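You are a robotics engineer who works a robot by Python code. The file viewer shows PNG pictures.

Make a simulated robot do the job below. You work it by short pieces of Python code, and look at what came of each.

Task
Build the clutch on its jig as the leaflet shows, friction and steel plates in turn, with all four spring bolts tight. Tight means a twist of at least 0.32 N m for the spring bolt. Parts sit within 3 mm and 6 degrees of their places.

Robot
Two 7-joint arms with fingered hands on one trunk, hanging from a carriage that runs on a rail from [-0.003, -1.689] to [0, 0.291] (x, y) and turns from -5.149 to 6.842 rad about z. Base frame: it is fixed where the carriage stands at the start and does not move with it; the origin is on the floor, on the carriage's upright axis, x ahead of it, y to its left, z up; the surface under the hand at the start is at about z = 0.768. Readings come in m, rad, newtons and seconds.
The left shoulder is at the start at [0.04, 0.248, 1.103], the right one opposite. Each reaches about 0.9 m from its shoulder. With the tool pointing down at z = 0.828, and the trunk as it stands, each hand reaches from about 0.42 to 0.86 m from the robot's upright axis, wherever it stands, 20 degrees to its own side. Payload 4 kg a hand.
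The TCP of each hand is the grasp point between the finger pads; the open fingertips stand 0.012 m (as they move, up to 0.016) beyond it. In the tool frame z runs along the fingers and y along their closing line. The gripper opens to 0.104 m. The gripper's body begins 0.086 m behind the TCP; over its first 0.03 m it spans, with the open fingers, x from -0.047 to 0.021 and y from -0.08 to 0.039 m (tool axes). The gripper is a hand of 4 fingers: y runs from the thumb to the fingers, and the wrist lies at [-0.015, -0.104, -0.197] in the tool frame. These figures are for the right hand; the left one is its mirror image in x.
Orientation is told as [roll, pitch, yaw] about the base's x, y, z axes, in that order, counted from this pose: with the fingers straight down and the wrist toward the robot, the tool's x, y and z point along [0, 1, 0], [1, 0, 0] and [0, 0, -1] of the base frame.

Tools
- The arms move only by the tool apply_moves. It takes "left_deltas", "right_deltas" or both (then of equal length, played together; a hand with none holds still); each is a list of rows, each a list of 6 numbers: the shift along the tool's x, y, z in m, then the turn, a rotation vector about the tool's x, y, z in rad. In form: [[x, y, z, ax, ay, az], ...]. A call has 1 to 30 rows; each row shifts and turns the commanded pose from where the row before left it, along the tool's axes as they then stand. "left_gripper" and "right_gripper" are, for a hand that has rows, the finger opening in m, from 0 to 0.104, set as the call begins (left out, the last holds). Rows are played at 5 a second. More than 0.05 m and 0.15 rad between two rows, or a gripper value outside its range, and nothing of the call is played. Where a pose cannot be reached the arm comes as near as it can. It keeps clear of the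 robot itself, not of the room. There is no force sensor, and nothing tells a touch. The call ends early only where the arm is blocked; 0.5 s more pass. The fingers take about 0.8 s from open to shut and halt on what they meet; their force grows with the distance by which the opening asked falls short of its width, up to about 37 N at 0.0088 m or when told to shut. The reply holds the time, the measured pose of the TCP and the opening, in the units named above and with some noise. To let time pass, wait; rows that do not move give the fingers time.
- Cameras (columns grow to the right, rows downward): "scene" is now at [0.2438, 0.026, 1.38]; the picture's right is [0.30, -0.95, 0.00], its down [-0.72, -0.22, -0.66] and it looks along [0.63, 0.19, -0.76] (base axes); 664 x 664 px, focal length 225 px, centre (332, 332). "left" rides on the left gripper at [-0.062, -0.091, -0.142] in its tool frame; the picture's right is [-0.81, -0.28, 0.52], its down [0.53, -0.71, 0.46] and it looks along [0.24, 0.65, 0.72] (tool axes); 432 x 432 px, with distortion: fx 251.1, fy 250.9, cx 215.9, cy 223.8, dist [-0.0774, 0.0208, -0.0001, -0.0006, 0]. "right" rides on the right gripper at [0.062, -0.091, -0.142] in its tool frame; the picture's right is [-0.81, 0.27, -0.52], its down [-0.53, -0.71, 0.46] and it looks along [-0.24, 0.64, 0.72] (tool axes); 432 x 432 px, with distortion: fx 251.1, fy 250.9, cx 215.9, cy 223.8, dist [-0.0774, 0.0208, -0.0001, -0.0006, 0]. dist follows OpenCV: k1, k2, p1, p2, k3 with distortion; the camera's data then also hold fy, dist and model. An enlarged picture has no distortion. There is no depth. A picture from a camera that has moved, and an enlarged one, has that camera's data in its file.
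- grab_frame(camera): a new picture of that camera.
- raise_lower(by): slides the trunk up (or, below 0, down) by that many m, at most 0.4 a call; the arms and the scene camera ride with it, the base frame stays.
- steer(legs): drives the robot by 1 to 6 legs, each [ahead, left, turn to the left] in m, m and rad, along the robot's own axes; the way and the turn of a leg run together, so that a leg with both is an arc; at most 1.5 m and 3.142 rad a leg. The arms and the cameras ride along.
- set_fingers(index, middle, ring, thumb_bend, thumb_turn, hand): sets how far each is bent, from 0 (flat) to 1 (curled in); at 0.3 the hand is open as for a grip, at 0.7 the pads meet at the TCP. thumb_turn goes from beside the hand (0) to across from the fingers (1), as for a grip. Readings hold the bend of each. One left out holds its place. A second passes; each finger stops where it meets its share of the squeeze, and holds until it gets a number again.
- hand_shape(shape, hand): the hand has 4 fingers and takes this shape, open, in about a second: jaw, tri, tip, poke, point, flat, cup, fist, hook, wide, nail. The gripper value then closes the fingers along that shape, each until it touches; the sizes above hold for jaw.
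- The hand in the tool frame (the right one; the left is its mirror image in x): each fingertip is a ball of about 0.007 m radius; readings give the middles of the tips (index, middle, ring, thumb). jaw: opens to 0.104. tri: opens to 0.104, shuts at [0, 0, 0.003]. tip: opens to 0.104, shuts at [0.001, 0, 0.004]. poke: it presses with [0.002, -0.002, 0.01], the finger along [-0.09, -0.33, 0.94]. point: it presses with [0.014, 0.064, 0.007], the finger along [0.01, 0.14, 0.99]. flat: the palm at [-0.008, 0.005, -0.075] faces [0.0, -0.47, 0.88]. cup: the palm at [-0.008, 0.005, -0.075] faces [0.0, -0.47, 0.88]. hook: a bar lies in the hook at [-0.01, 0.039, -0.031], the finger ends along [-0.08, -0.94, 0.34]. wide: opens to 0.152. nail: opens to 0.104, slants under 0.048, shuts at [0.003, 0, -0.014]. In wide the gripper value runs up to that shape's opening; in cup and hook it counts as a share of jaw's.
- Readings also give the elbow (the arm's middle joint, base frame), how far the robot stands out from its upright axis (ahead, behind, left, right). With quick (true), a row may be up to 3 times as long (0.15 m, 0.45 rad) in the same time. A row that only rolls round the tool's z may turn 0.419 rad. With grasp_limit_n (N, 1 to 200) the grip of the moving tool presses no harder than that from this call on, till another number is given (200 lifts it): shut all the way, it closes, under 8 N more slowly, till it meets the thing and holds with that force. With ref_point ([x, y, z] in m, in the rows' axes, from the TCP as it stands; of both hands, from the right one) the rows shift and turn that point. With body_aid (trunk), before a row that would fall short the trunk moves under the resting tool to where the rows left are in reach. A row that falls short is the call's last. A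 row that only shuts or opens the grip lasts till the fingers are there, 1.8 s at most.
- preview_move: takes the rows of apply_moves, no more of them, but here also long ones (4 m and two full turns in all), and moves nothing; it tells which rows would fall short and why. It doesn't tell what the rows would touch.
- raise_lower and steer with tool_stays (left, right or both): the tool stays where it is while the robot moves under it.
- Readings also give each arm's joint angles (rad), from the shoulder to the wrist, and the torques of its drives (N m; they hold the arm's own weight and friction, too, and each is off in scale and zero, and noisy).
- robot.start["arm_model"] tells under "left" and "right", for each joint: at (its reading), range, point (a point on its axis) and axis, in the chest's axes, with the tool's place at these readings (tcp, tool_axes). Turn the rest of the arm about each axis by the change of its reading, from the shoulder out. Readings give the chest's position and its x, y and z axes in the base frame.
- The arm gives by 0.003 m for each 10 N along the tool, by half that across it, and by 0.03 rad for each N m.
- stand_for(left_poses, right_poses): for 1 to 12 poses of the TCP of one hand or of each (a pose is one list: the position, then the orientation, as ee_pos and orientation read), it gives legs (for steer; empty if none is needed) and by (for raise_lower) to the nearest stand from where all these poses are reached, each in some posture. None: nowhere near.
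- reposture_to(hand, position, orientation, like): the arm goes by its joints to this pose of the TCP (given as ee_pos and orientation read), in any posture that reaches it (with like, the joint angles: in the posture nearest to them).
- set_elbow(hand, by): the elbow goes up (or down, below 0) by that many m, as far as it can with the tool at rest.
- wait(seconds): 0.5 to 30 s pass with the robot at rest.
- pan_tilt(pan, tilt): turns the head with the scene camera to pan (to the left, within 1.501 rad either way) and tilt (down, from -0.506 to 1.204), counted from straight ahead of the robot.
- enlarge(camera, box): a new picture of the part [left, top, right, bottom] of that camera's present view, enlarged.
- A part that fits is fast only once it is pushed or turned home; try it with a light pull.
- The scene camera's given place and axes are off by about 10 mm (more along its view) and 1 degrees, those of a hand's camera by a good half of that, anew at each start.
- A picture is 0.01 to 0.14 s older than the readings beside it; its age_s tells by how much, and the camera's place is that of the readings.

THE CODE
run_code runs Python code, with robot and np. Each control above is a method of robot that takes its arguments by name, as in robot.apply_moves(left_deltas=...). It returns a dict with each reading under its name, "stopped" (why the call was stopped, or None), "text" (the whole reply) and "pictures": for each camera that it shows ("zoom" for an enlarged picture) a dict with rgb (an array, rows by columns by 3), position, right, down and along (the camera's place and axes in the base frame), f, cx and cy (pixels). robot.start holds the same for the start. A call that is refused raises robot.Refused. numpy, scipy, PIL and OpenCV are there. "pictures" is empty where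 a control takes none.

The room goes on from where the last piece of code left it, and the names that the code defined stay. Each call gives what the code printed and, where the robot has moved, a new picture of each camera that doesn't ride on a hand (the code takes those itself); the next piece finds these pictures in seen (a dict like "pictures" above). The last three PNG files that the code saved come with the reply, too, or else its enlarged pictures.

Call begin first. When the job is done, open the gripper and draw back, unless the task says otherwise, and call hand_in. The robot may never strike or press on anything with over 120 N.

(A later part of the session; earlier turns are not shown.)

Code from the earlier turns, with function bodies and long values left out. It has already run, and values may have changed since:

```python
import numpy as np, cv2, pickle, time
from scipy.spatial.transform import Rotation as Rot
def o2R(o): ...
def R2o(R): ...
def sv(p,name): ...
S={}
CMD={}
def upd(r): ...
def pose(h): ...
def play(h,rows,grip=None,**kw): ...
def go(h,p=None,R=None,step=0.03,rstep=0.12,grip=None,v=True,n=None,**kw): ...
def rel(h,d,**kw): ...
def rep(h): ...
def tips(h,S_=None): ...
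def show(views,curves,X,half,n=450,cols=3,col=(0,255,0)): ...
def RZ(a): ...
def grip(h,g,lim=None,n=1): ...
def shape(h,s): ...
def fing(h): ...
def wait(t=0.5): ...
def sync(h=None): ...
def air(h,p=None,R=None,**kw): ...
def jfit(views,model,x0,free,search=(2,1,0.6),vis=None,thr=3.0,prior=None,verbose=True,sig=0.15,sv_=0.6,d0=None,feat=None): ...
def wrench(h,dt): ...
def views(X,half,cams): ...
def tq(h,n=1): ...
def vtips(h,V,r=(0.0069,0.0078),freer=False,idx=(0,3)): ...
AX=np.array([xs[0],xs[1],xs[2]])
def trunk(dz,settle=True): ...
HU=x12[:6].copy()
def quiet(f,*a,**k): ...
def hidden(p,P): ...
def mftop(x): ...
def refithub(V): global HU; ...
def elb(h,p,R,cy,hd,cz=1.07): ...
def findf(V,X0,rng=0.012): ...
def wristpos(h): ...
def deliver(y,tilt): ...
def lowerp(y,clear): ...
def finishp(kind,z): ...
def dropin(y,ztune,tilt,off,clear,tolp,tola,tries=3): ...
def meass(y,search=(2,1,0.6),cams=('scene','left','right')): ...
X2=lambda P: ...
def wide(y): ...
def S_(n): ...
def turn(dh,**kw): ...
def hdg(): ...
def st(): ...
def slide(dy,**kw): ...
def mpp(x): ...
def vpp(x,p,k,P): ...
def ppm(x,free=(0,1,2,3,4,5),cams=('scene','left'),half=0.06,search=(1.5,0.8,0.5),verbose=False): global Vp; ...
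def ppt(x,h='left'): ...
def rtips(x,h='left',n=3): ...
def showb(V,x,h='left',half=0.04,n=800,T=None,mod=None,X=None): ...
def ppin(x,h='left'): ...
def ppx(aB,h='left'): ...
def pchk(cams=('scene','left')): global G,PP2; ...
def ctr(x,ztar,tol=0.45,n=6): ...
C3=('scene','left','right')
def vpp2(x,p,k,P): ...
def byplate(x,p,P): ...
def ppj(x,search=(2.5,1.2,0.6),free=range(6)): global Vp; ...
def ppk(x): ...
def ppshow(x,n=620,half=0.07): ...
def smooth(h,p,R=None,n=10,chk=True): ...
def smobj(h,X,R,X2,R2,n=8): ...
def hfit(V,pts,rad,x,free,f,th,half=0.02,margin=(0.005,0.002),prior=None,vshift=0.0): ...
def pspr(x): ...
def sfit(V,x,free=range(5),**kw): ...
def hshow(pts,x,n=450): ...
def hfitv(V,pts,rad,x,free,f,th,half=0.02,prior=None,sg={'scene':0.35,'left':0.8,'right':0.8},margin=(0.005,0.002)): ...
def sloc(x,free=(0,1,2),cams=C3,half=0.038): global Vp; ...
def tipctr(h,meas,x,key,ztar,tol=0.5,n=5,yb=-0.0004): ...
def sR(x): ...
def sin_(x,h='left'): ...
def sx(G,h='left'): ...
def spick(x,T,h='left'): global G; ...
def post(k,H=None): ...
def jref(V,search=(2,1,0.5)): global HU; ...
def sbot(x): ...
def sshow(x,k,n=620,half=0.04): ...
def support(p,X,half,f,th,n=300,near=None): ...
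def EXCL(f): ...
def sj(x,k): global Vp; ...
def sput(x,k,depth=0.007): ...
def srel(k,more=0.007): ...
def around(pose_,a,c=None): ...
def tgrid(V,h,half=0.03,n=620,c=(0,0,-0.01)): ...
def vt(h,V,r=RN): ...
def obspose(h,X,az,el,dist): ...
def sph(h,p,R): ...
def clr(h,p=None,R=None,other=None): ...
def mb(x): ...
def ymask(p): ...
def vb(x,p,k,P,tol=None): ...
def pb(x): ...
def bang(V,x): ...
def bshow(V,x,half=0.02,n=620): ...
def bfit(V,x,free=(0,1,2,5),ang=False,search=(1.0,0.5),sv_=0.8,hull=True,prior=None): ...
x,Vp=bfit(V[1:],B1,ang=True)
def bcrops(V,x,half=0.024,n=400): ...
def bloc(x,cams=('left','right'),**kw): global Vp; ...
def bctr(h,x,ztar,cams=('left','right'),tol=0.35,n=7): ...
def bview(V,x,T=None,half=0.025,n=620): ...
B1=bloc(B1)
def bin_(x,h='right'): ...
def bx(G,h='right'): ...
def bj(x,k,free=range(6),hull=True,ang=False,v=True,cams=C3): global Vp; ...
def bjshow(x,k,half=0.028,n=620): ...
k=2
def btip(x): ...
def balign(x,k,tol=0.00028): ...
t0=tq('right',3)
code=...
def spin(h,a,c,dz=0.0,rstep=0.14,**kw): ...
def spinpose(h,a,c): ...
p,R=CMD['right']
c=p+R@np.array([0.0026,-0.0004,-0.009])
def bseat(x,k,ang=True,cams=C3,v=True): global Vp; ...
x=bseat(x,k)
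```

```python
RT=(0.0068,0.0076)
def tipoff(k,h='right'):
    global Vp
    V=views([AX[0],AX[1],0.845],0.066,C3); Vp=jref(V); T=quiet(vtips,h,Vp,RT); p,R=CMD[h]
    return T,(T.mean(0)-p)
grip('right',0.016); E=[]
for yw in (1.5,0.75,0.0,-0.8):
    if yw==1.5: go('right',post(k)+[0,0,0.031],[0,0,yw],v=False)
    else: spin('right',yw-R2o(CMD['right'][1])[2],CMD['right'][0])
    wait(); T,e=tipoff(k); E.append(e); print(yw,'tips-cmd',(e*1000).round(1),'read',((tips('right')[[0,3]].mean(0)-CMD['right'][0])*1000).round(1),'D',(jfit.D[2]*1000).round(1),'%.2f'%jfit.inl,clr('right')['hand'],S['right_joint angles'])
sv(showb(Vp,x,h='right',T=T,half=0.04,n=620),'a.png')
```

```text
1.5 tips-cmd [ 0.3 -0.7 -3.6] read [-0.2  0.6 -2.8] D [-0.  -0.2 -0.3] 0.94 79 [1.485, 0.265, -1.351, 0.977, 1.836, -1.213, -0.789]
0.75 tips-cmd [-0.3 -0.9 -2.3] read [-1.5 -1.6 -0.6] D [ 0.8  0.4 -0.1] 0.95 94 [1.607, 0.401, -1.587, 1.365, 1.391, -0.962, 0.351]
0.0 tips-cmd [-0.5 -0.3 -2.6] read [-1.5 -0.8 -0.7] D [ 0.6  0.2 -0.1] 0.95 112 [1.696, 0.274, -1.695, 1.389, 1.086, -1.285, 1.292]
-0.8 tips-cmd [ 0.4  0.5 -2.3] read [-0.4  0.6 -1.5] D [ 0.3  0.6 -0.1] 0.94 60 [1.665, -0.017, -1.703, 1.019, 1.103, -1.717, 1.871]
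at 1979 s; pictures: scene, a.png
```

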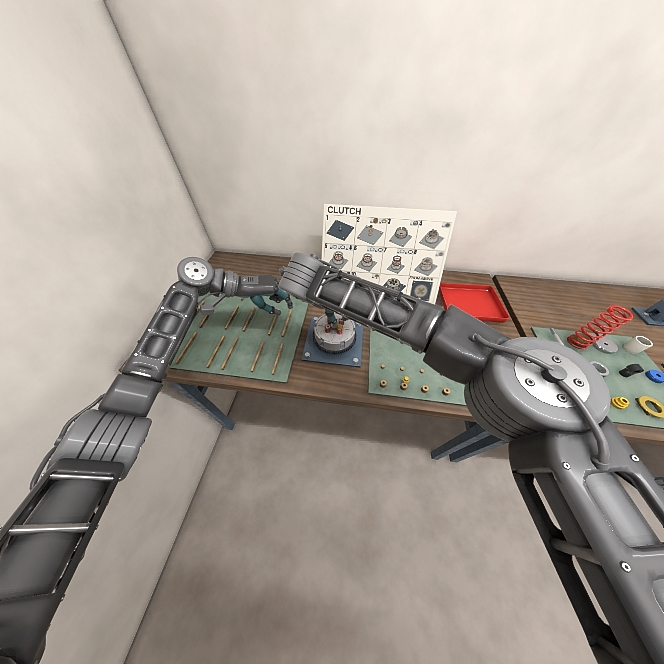

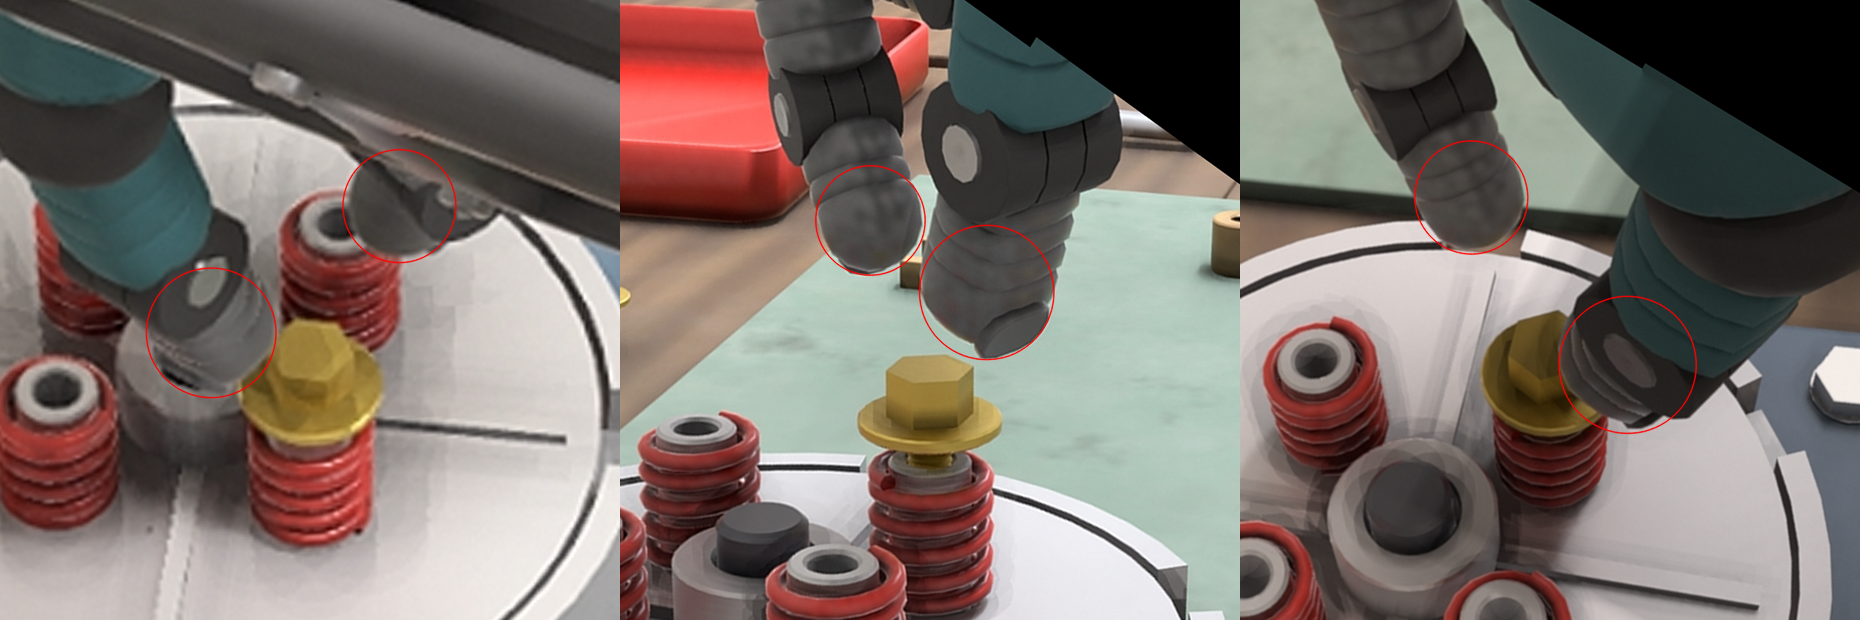

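```python
code='''
def yawof(h): 
    R=CMD[h][1]; return np.arctan2(R[1,1],R[0,1])
def tcpat(k,z,yw): return np.r_[post(k)[:2]+0.0005*np.array([np.cos(yw),np.sin(yw)]),z]
def toyaw(k,z,yw,h='right'):
    p0,Ra=CMD[h]; y0=yawof(h); n=max(1,int(np.ceil(abs(yw-y0)/0.145))); rows=[]; pp,Rq=p0,Ra; off=p0-tcpat(k,p0[2],y0)
    for i in range(1,n+1):
        s=i/n; p=tcpat(k,p0[2]+(z-p0[2])*s,y0+(yw-y0)*s)+off*(1-s); R=o2R([0,0,y0+(yw-y0)*s])
        rows.append([float(v) for v in np.r_[Rq.T@(p-pp),Rot.from_matrix(Rq.T@R).as_rotvec()]]); pp,Rq=p,R
    t=robot.preview_move(**{h+'_deltas':rows})['text']
    if not t.startswith('every'): raise RuntimeError(t)
    return play(h,rows)
def bquick(x,k,cams=('left',),ang=True,v=True):
    return bseat(x,k,ang=ang,cams=cams,v=v)
def stroke(x,k,y0,y1,lim=5,dzb=0.0032,pitch=0.001):
    z=x[2]+dzb
    toyaw(k,z+0.001,y0); go('right',tcpat(k,z,y0),None,v=False); grip('right',0.0,lim); g0=S['right_finger_gap']
    toyaw(k,z-pitch*(y0-y1)/2/np.pi,y1); t1=tq('right',2); g1=S['right_finger_gap']; f1=np.array(S['right_fingertips'])[[0,3]]
    xx=x.copy(); xx[5]-=y0-y1; xx[2]-=pitch*(y0-y1)/2/np.pi; a0=xx[5]
    stroke.V=views([post(k)[0],post(k)[1],0.855],0.035,('left','right'))
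    grip('right',0.016,200); t0=tq('right',2); W=wrench('right',t1-t0)
    xx=bseat(xx,k,cams=('left','right'),v=False)
    print('gap mm %.2f'%((xx[2]-0.0085-HU[2])*1000),'slip %.3f'%(xx[5]-a0),'inl %.2f'%bfit.inl,'W',W.round(2),'g',g0,g1,'tips x',(f1[:,0]*1000).round(1),'t %.0f'%S['time_s'])
    return xx,W
'''
open('lib46.py','w').write(code); exec(code)
toyaw(k,CMD['right'][0][2],0.968); go('right',tcpat(k,x[2]+0.0045,0.968),None,v=False); wait()
T,e=tipoff(k); print((T-x[:3])*1000); a=showb(Vp,x,h='right',T=T,half=0.03,n=620,X=x[:3])
x,W=stroke(x,k,0.968,-0.603); b=show(stroke.V,[],x[:3],0.03,620)
x,W=stroke(x,k,1.491,-0.603)
sv(a,'a.png'); sv(b,'b.png')
```

```text
[[  8.4417  11.9099  -0.2524]
 [ -9.3693 -13.5125   1.4587]]
gap mm 4.39 slip 0.286 inl 0.94 W [-2.56 -1.35  4.98 -0.    0.02 -0.02] g 0.0086 0.0077 tips x [ 0.8 -0.1] t 1992
gap mm 4.07 slip 0.099 inl 0.95 W [-1.64  0.81  5.96  0.05  0.04 -0.02] g 0.0023 0.003 tips x [1.6 0.2] t 2004
at 2004 s; pictures: scene, a.png, b.png
```

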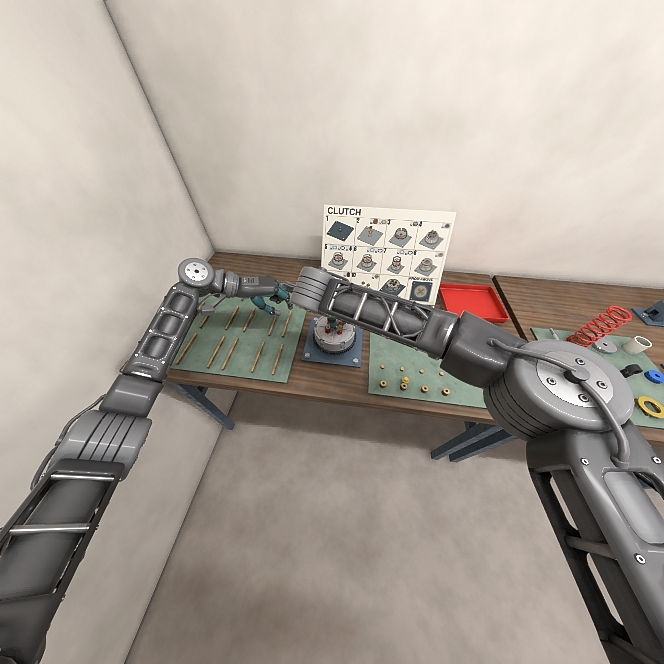

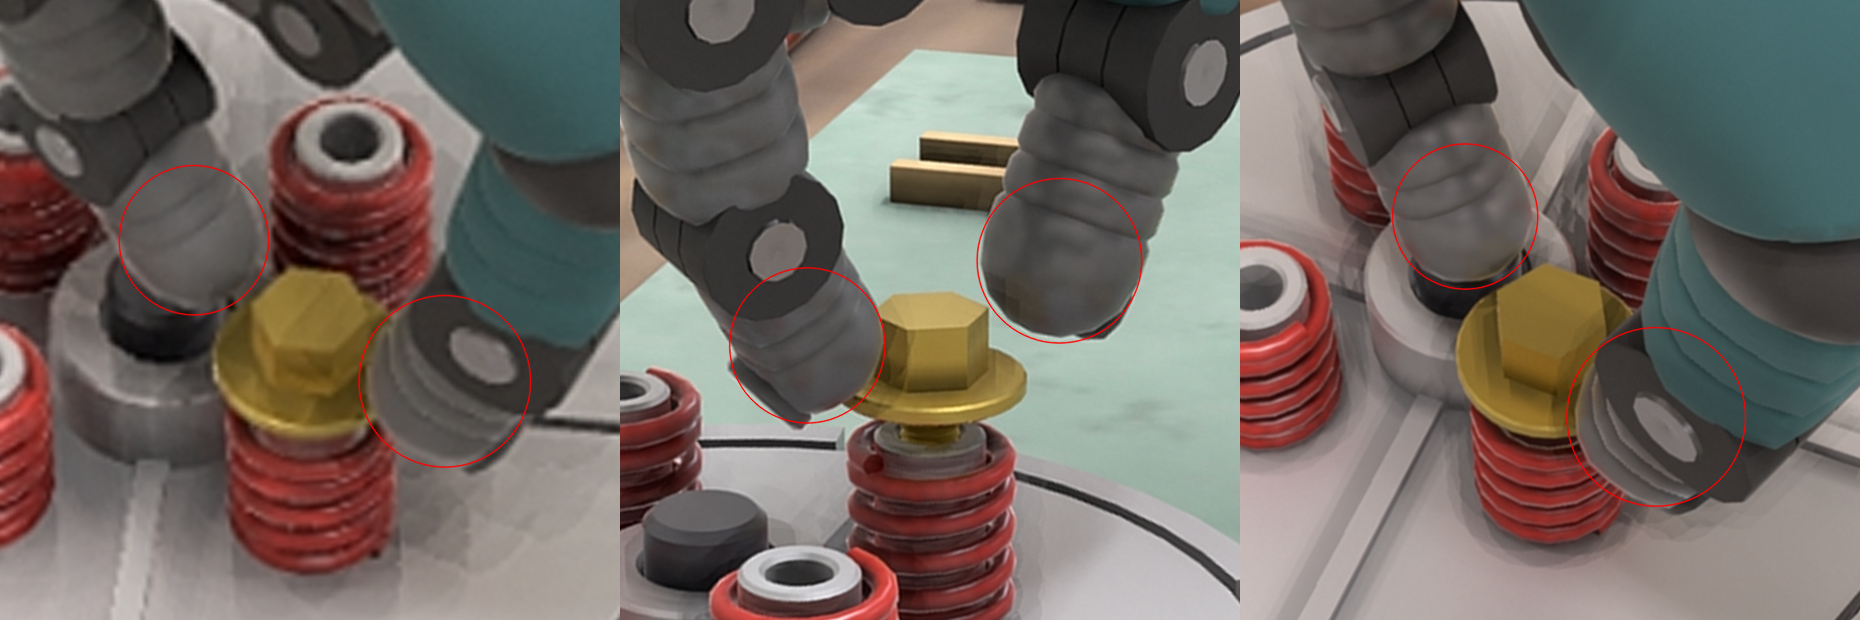

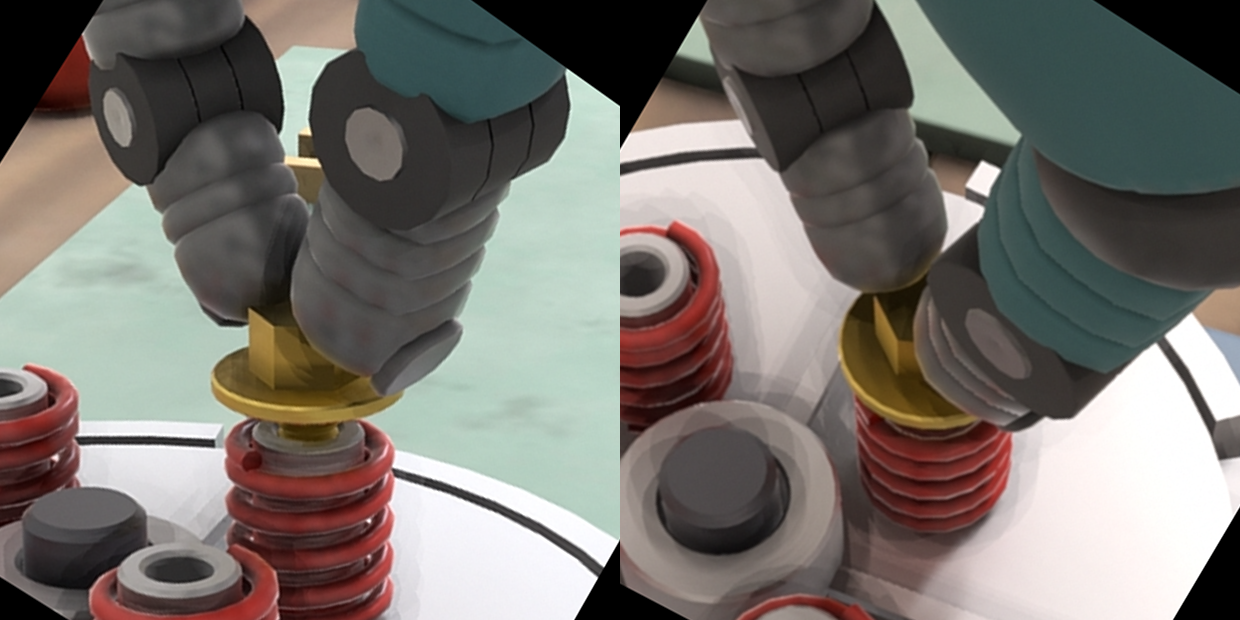

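```python
def flat(x,top=1.6):
    return top-((top-x[5])%(np.pi/3))
for i in range(9):
    x,W=stroke(x,k,1.5,-0.594,dzb=0.002)
    if abs(W[5])>0.1 or x[2]-0.0085-HU[2]<0.0007: break
sv(show(stroke.V,[],x[:3],0.03,620),'b.png'); sv(bjshow(x,k),'a.png')
```

```text
gap mm 3.91 slip -0.102 inl 0.89 W [-3.11 -0.32  4.22 -0.06  0.01  0.  ] g 0.0075 0.0086 tips x [1.4 0.3] t 2016
gap mm 3.51 slip -0.060 inl 0.89 W [-0.31  1.6   0.38 -0.1  -0.   -0.01] g 0.0043 0.0015 tips x [ 1.1 -0.5] t 2028
gap mm 3.50 slip -0.099 inl 0.96 W [-0.44 -1.78  3.95  0.08  0.06 -0.01] g 0.006 0.0003 tips x [ 1.8 -0.6] t 2039
gap mm 3.42 slip 0.297 inl 0.90 W [-1.68 -2.74  5.34  0.06  0.06  0.02] g 0.0029 0.0001 tips x [ 1.7 -2.1] t 2051
gap mm 3.40 slip 0.007 inl 0.93 W [-0.83 -1.55  4.77  0.08  0.04 -0.02] g 0.0048 0.0 tips x [ 2.3 -2.4] t 2063
gap mm 3.41 slip 0.004 inl 0.91 W [-0.78  0.23  3.58  0.06  0.01 -0.01] g 0.0037 0.0009 tips x [ 1.8 -0.2] t 2075
gap mm 3.40 slip -0.005 inl 0.95 W [-0.41 -1.68  4.11  0.02 -0.01 -0.06] g 0.0034 0.0001 tips x [ 2.1 -2.1] t 2087
gap mm 3.40 slip 0.004 inl 0.96 W [-1.17 -0.35  4.08 -0.02  0.01 -0.01] g 0.0046 0.0 tips x [ 1.7 -1. ] t 2099
gap mm 3.43 slip 0.000 inl 0.91 W [ 0.19 -1.42  2.28  0.12  0.08  0.04] g 0.0002 0.0002 tips x [ 1.8 -0.5] t 2111
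at 2111 s; pictures: scene, b.png, a.png
```

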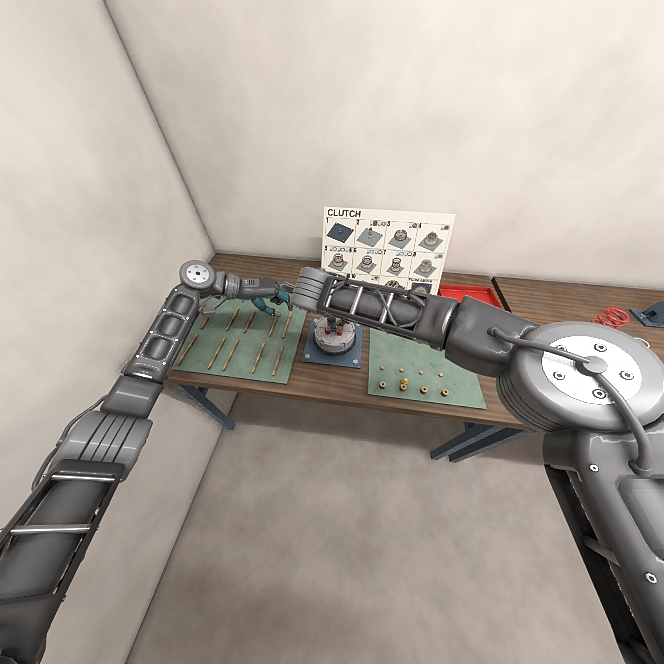

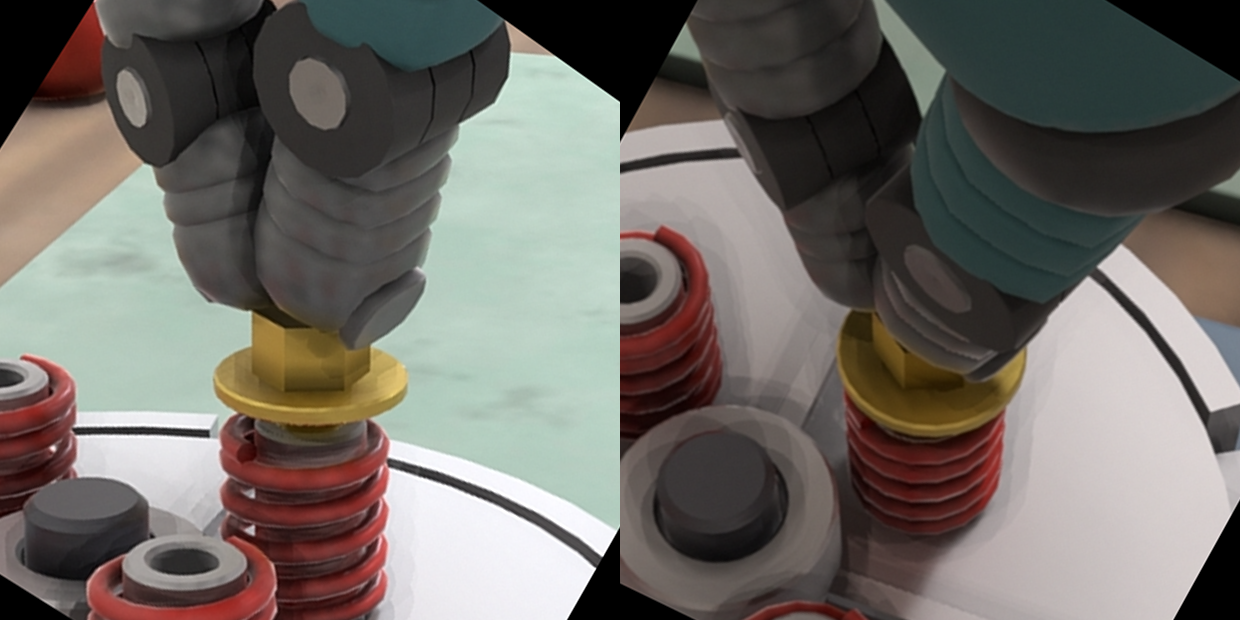

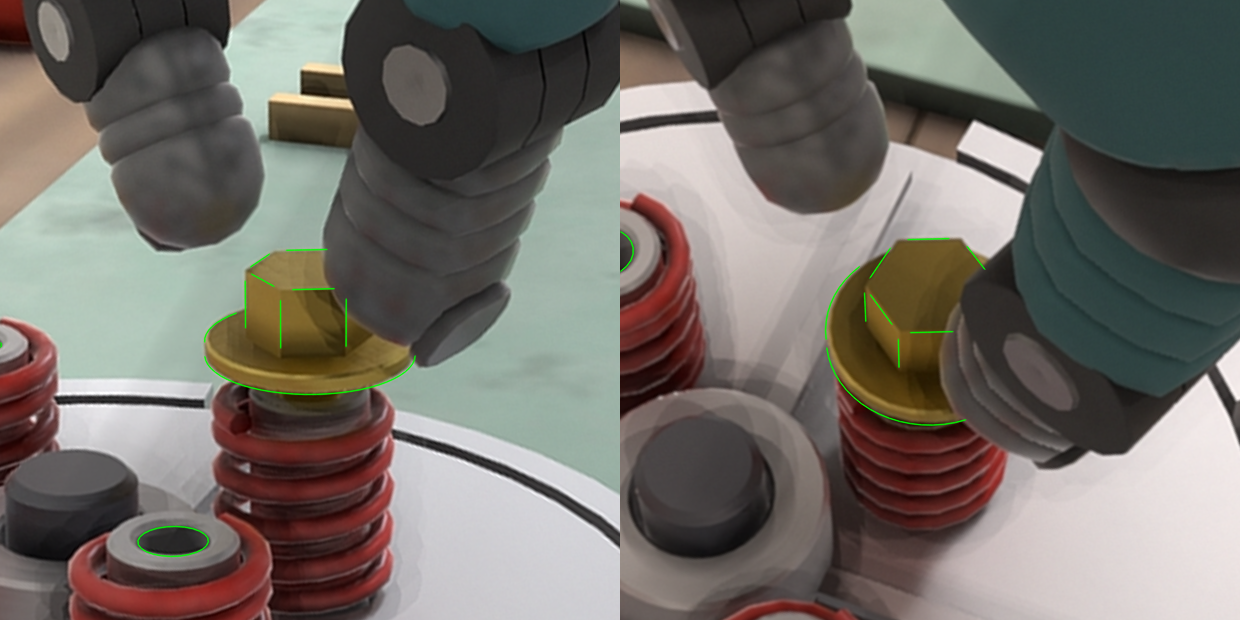

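```python
wait(); rep('right'); st(); print(S['right_joint angles']); print(CMD['right'][0],x[:3])
T,e=tipoff(k); print((T-x[:3])*1000,e*1000,(tips('right')[[0,3]]-x[:3])*1000,(jfit.D*1000).round(1))
sv(showb(Vp,x,h='right',T=T,half=0.03,n=620,X=x[:3]),'a.png')
```

```text
right p [0.6487 0.0725 0.8665] o [-0.002 -0.001 -0.602] err mm [0.6 0.1 7.4] rad [-0.002  0.    -0.008] gap 0.0154
chest [0.0004, 0.0264, 1.0765] hd 0.071 elbows [0.2818, 0.4258, 0.9354] [0.3733, -0.1754, 1.1348] so [0.731, 0.094, 0.452, 0.315]
[1.791, 0.026, -1.948, 1.15, 1.288, -1.466, 1.822]
[0.6481 0.0724 0.8591] [0.6477 0.0727 0.8574]
[[ 14.2064  -8.7397   4.6026]
 [-11.9621   7.8262   3.6522]] [ 0.6566 -0.1213  2.4908] [[ 14.4244  -7.6243   5.993 ]
 [-12.3567   9.199    5.964 ]] [[-0.1 -0.3  0.1]
 [-0.1 -0.3 -0.2]
 [-0.7  0.7 -0.3]]
at 2111 s; pictures: scene, a.png
```

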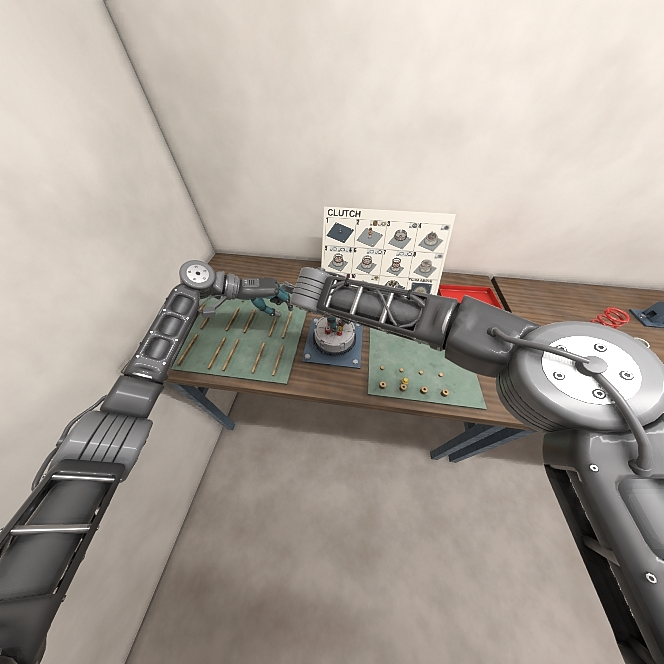

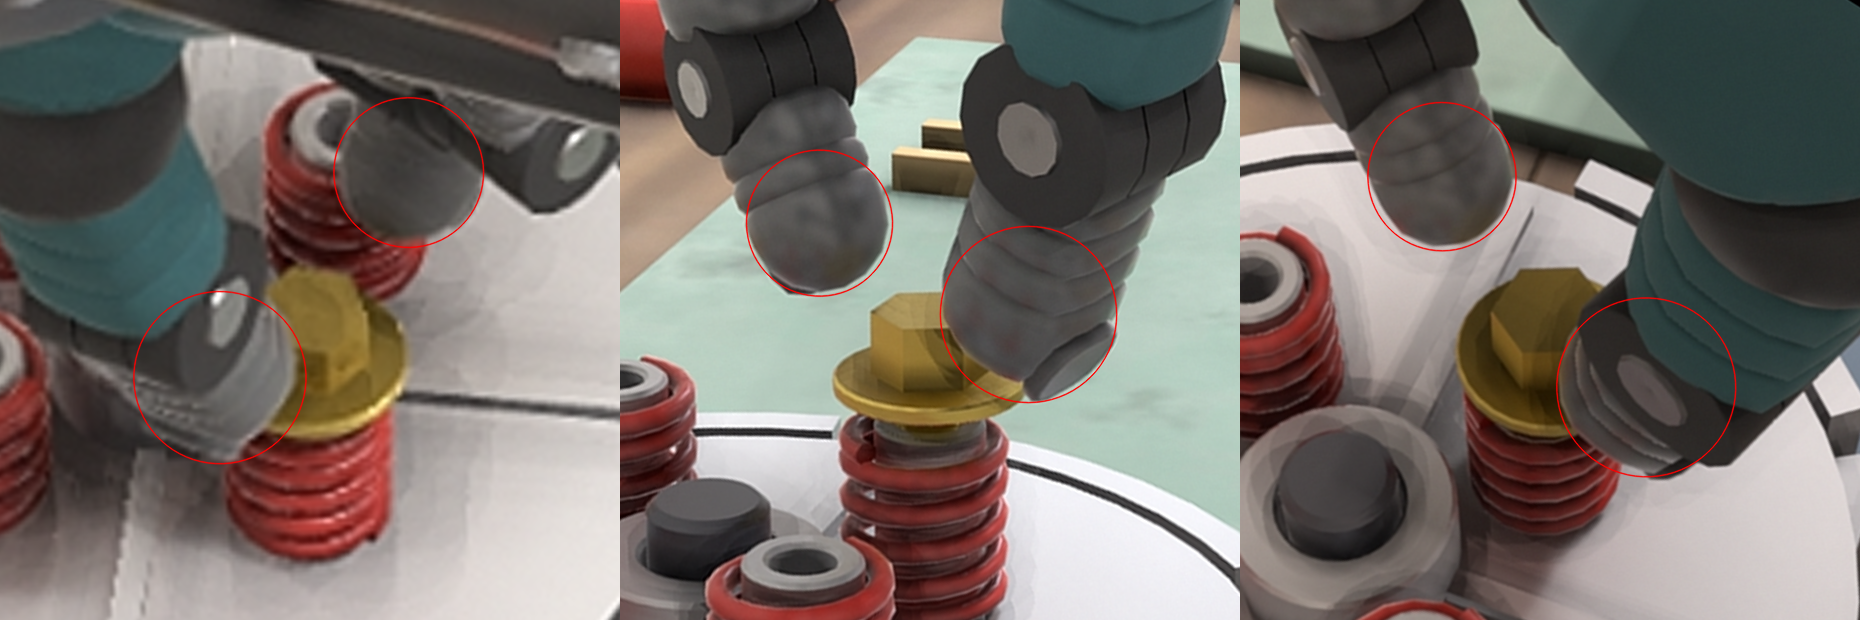

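```python
S_('avg'); S_('sync')
code='''
def resync(h,n=3,rot=True):
    P=[];Rs=[]
    for i in range(n): wait(); p,R=pose(h); P.append(p); Rs.append(R)
    p=np.mean(P,0); R=Rot.from_matrix(np.array(Rs)).mean().as_matrix(); d=p-CMD[h][0]; CMD[h]=(p,R if rot else CMD[h][1]); return d
def stroke(x,k,y0,y1,lim=5,hb=0.0,pitch=0.001):
    toyaw(k,x[2]+0.004+hb,y0); 
    if S['right_elbow'][2]>S['chest position'][2]+0.02: upd(robot.set_elbow(hand='right',by=-0.05))
    d=resync('right',2,False); T,e=tipoff(k); er=np.r_[post(k)[:2],x[2]+hb]-T.mean(0); er[:2]-=0.0004*np.array([np.cos(y0),np.sin(y0)])
    er=np.clip(er,-0.004,0.004); go('right',CMD['right'][0]+er,None,v=False); grip('right',0.0,lim); g0=S['right_finger_gap']
    p=CMD['right'][0]; CMD['right']=(np.r_[tcpat(k,0,y0)[:2],p[2]],CMD['right'][1])
    toyaw(k,p[2]-pitch*(y0-y1)/2/np.pi,y1); t1=tq('right',2); g1=S['right_finger_gap']; f1=np.array(S['right_fingertips'])[[0,3]]
    xx=x.copy(); xx[5]-=y0-y1; xx[2]-=pitch*(y0-y1)/2/np.pi; a0=xx[5]
    stroke.V=views([post(k)[0],post(k)[1],0.855],0.035,('left','right'))
    grip('right',0.016,200); t0=tq('right',2); W=wrench('right',t1-t0)
    xx=bseat(xx,k,cams=('left','right'),v=False)
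    print('gap %.2f'%((xx[2]-0.0085-HU[2])*1000),'slip %.2f'%(xx[5]-a0),'inl %.2f'%bfit.inl,'W',W.round(2),'g',g0,g1,'drift',(d*1000).round(1),'er',(er*1000).round(1),'cz',S['chest position'][2],'el',S['right_elbow'][2],'t %.0f'%S['time_s'])
    return xx,W
'''
open('lib47.py','w').write(code); exec(code)
print(resync('right')); sync('left')
for i in range(3):
    x,W=stroke(x,k,flat(x),flat(x)-2.094)
sv(show(stroke.V,[],x[:3],0.03,620),'b.png')
```

```text
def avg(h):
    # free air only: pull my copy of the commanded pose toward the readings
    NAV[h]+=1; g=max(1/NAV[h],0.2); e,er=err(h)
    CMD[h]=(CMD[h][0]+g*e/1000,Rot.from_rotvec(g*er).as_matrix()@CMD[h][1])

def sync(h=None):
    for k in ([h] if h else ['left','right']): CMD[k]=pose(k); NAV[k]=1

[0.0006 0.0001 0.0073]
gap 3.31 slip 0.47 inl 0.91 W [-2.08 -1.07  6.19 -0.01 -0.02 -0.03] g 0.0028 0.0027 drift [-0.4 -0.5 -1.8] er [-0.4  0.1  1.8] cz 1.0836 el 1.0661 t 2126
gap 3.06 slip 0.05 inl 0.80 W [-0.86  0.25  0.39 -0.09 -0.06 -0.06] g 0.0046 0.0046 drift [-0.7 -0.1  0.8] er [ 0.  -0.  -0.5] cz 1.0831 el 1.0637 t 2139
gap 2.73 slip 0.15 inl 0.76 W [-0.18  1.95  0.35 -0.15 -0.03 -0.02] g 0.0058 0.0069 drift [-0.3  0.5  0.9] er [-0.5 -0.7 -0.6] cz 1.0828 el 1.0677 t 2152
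at 2152 s; pictures: scene, b.png
```

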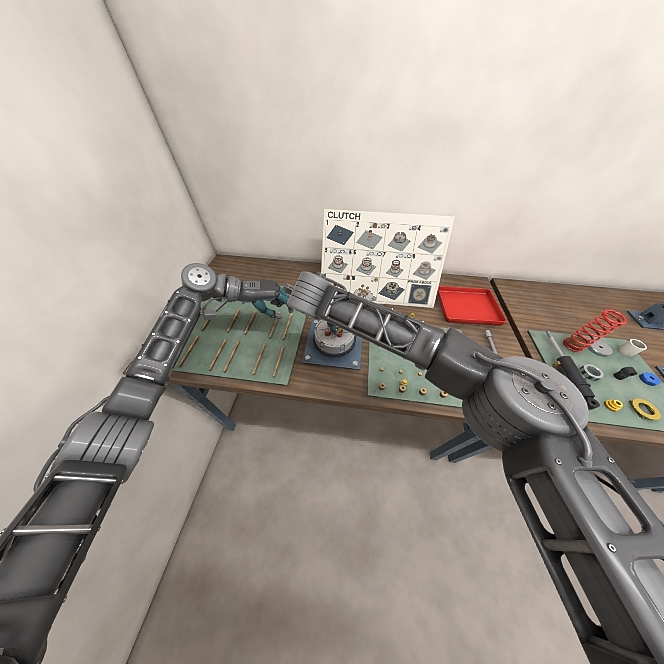

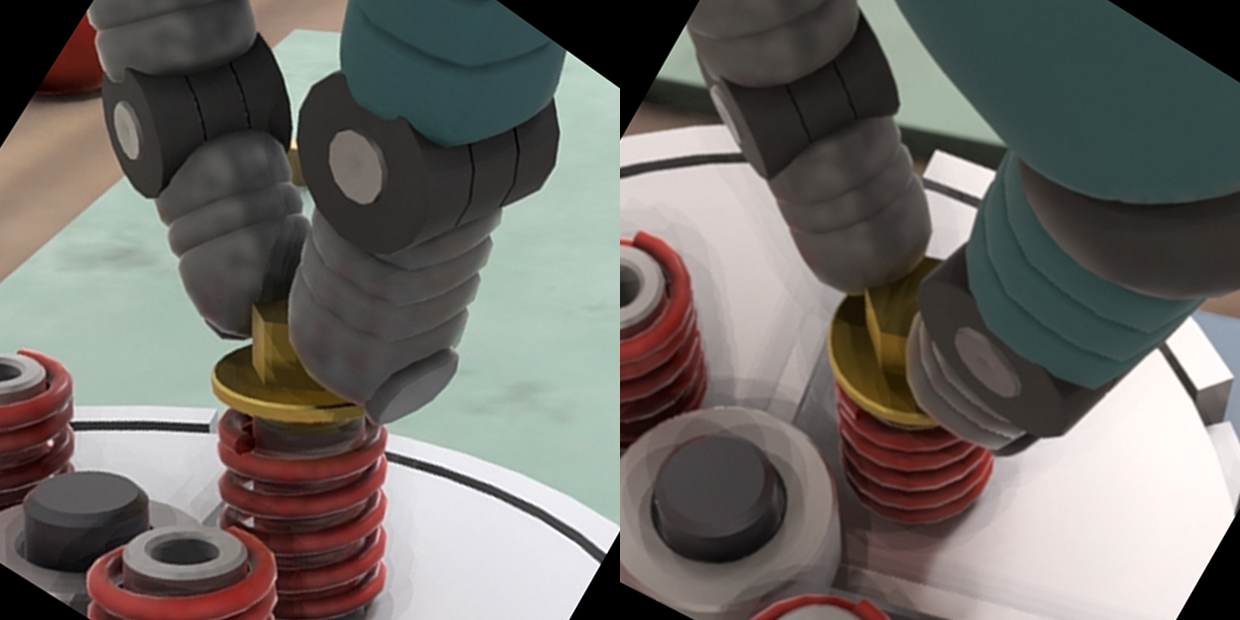

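```python
def rundown(x,k,n=12,lim=5,hb=-0.0008):
    stall=0
    for i in range(n):
        z0=x[2]; y0=flat(x); x,W=stroke(x,k,y0,max(y0-2.094,-0.85),lim=lim,hb=hb)
        stall=stall+1 if z0-x[2]<0.0001 else 0
        if abs(W[5])>0.12 or stall>=2 or (stall and x[2]-0.0085-HU[2]<0.0005): break
    sv(show(stroke.V,[],x[:3],0.03,620),'b.png'); sv(bjshow(x,k),'a.png'); return x
x=rundown(x,k,10)
```

```text
gap 2.30 slip 0.17 inl 0.75 W [-1.57 -0.02  0.59 -0.08 -0.06 -0.07] g 0.0041 0.0042 drift [-0.4 -0.1  0.5] er [0.8 0.3 0.8] cz 1.0836 el 1.0788 t 2165
gap 2.22 slip 0.13 inl 0.86 W [ 0.37 -0.06  1.94  0.05  0.03 -0.01] g 0.0066 0.004 drift [-0.   1.3  0. ] er [-1.5 -0.2  1.2] cz 1.0836 el 1.0566 t 2177
gap 1.79 slip 0.02 inl 0.81 W [-0.19  1.34  1.75 -0.09 -0.05 -0.05] g 0.0027 0.0031 drift [-1.2  0.6 -1. ] er [ 0.2 -0.5  2.2] cz 1.0861 el 1.0639 t 2190
gap 1.51 slip 0.10 inl 0.72 W [-0.47  0.15 -0.11 -0.05 -0.02 -0.01] g 0.002 0.0048 drift [-0.4  0.3 -0.2] er [0.3 0.2 1.4] cz 1.0863 el 1.0571 t 2203
gap 1.20 slip 0.17 inl 0.78 W [ 0.63  1.46  0.05 -0.11 -0.04 -0.03] g 0.0031 0.0015 drift [ 1.2 -0.1  0.2] er [-0.7 -0.4  0.9] cz 1.0917 el 1.0672 t 2216
gap 1.18 slip -0.02 inl 0.89 W [-1.63 -1.93  7.08  0.05  0.02 -0.01] g 0.0042 0.003 drift [-0.4 -0.6  0.6] er [-0.3  0.7  0. ] cz 1.0857 el 1.0642 t 2227
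gap 0.98 slip -0.08 inl 0.86 W [-1.71 -1.34  2.63  0.07  0.02 -0.  ] g 0.006 0.0055 drift [-0.5  1.  -0.1] er [ 0.2  0.1 -0.2] cz 1.0882 el 1.0686 t 2240
gap 0.96 slip -0.09 inl 0.66 W [ 2.09  1.57  1.74 -0.03 -0.   -0.07] g 0.0068 0.0082 drift [-0.7  0.1  0.1] er [0.1 0.2 0.1] cz 1.0901 el 1.0612 t 2252
gap 0.97 slip -0.05 inl 0.74 W [-5.87 -5.72  2.77 -0.03 -0.08  0.02] g 0.0054 0.0042 drift [-0.7  0.9 -0.1] er [ 0.  -0.5  0.1] cz 1.0892 el 1.0719 t 2264
at 2264 s; pictures: scene, b.png, a.png
```

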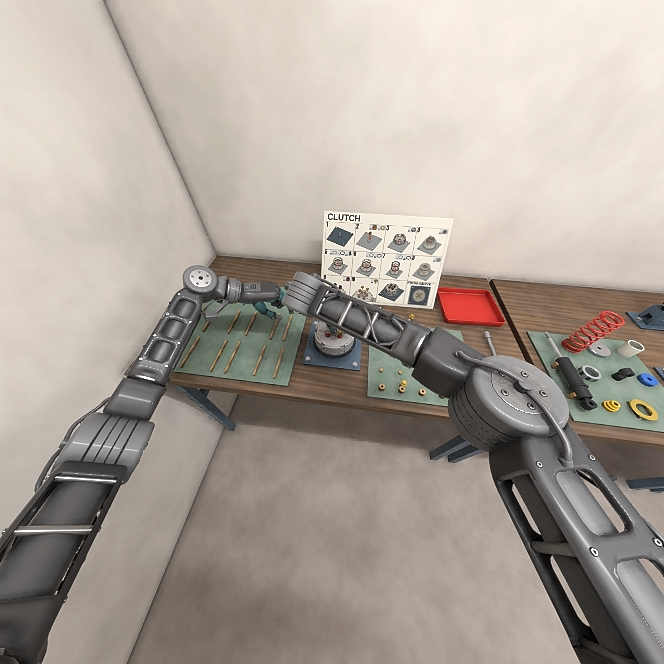

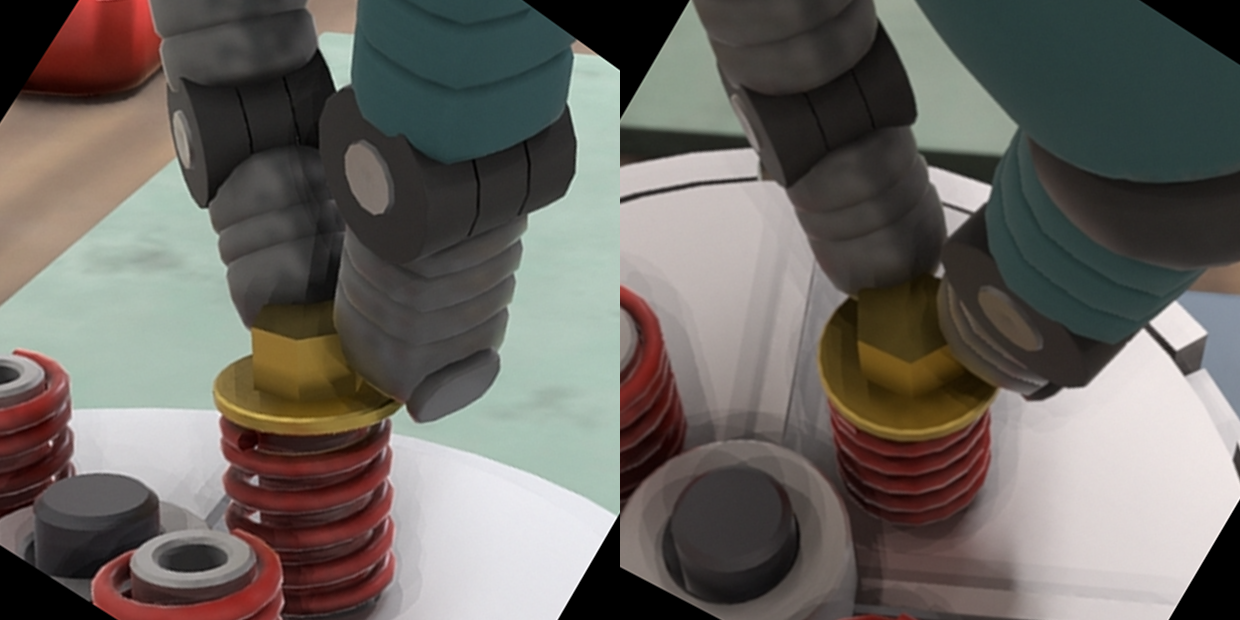

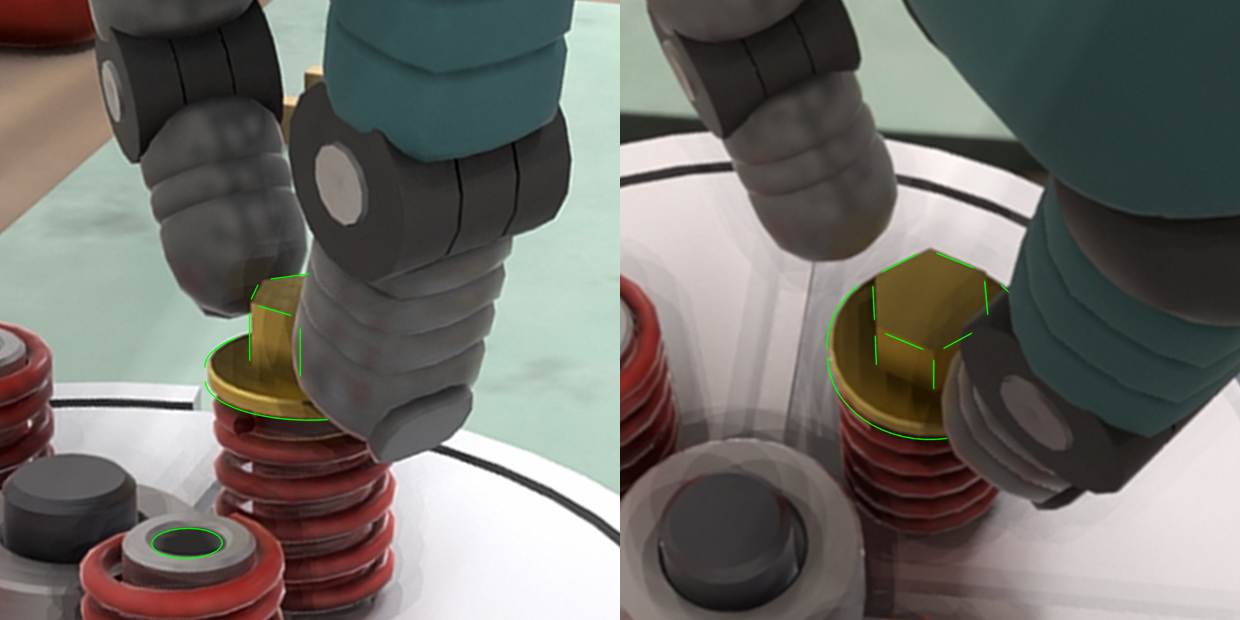

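```python
code='''
def rimgrip(x,k,y0,lim,hb=0.0005,og=0.0235):
    h='right'; z=x[2]-0.0075+hb
    if CMD[h][0][2]<x[2]+0.009: rel(h,[0,0,x[2]+0.0105-CMD[h][0][2]],v=False)
    grip(h,og,200); toyaw(k,x[2]+0.0105,y0); resync(h,2,False)
    for zt in (x[2]+0.002,z):
        T,e=tipoff(k); er=np.r_[post(k)[:2],zt]-T.mean(0); er[:2]-=0.0004*np.array([np.cos(y0),np.sin(y0)]); er[:2]=np.clip(er[:2],-0.003,0.003)
        go(h,CMD[h][0]+er,None,v=False); wait()
    T,e=tipoff(k); print('tips rel rim',((T-np.r_[post(k)[:2],x[2]-0.0075])@o2R([0,0,y0])*1000).round(1).tolist())
    t0=tq(h,3); grip(h,0.0,lim); p=CMD[h][0]; CMD[h]=(np.r_[tcpat(k,0,y0)[:2],p[2]],CMD[h][1]); return t0
'''
open('lib48.py','w').write(code); exec(code)
t0=rimgrip(x,k,-0.05,12); fing('right'); print(wrench('right',tq('right',3)-t0).round(2))
a=show(views([post(k)[0],post(k)[1],0.852],0.035,('left','right')),[],x[:3],0.03,620); ims=[a]
for yw in (-0.3,-0.55,-0.8):
    toyaw(k,CMD['right'][0][2],yw); t1=tq('right',3); fing('right'); x=bseat(np.r_[x[:5],x[5]-0.2,x[6:]],k,cams=('left','right'))
ims.append(show(views([post(k)[0],post(k)[1],0.852],0.035,('left','right')),[],x[:3],0.03,620))
grip('right',0.0235,200); print(wrench('right',t1-tq('right',3)).round(2)); sv(np.vstack(ims),'a.png')
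```

```text
tips rel rim [[0.2, 19.5, -0.3], [-0.3, -19.2, -0.5]]
right tip gap 0.0154 bend [0.65, 0.94, 0.97, 0.65, 1.0] tips mm [[1.2, 12.8, 2.4], [-8.9, -2.8, -48.7], [-24.5, -6.8, -58.1], [0.4, -14.4, 3.1]]
[-4.12 -0.61  6.83 -0.11 -0.05 -0.05]
right tip gap 0.011 bend [0.7, 1.0, 1.0, 0.67, 1.0] tips mm [[1.6, 8.2, 2.0], [-8.7, -1.8, -58.5], [-25.0, -4.8, -65.1], [-3.0, -8.9, 2.0]]
top 0.85513 gap to post mm 1.14 ang -45.549 inl 0.59 n 81 ref 0.82 hub -0.013
right tip gap 0.011 bend [0.7, 1.0, 1.0, 0.67, 1.0] tips mm [[1.4, 7.9, 1.5], [-8.7, -1.8, -58.5], [-25.0, -4.8, -65.1], [-4.6, -8.7, 2.0]]
top 0.85540 gap to post mm 1.42 ang -45.637 inl 0.72 n 74 ref 0.82 hub -0.037
right tip gap 0.0109 bend [0.7, 1.0, 1.0, 0.68, 1.0] tips mm [[1.4, 7.9, 1.5], [-8.7, -1.8, -58.5], [-25.0, -4.8, -65.1], [-4.9, -8.7, 2.2]]
top 0.85574 gap to post mm 1.76 ang -45.942 inl 0.55 n 76 ref 0.84 hub -0.033
[ 1.24  3.03  5.1  -0.05 -0.03 -0.  ]
at 2284 s; pictures: scene, a.png
```

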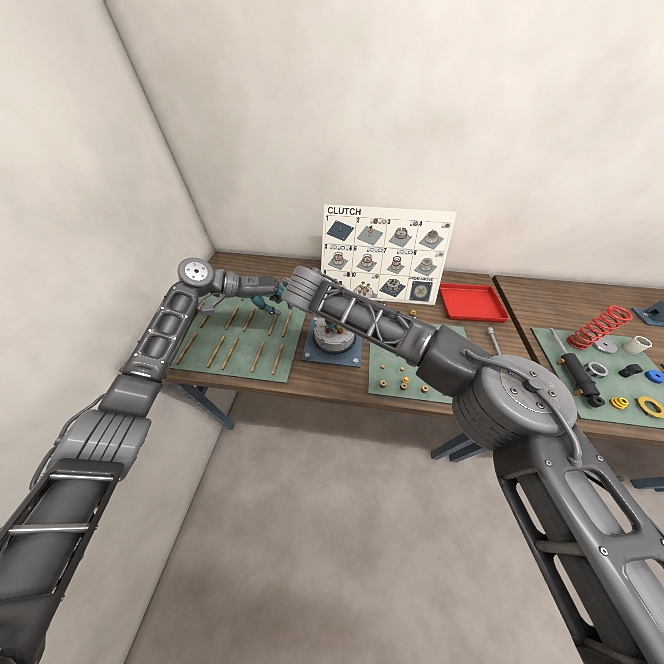

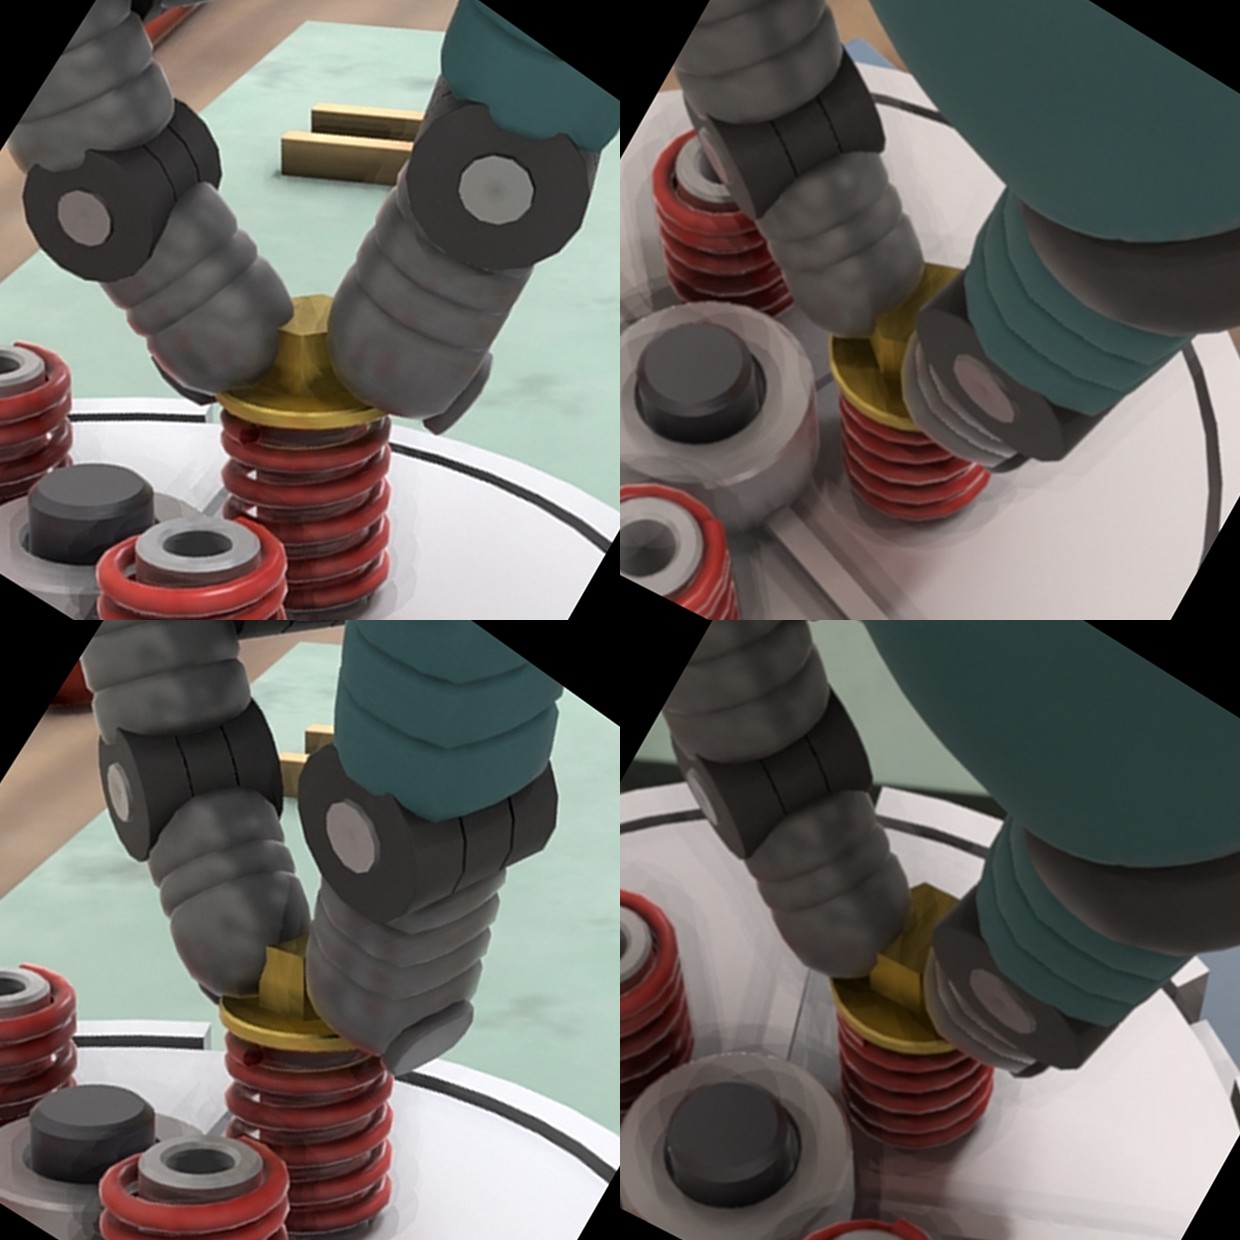

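```python
rel('right',[0,0,0.03],v=False); toyaw(k,0.89,0.55); air('right',[0.60,-0.06,0.90],[0,0,0.55],v=False); resync('left',2); 
OL2=obspose('left',np.r_[AX[:2],0.85],-1.2,np.radians(8),0.30); print(clr('left',*OL2)); air('left',*OL2,v=False); wait()
x[2]=0.855; x=bseat(x,k); BS={2:x.copy()}; sv(bjshow(x,k),'a.png')
shape('right','nail'); grip('right',0.021,200)
B2=B1.copy(); B2[:6]=[0.5444,-0.1214,0.7905,0,0,0.285]; vb.floor=None
V=views(B2[:3],0.05,['scene','right']); sv(show(V,[],B2[:3],0.05,620),'b.png')
```

```text
{'table': 23, 'jig': 58, 'posts': 90, 'leaf': 184, 'hand': 252}
top 0.85499 gap to post mm 1.00 ang -45.995 inl 0.84 n 276 ref 0.90 hub -0.003
at 2294 s; pictures: scene, a.png, b.png
```

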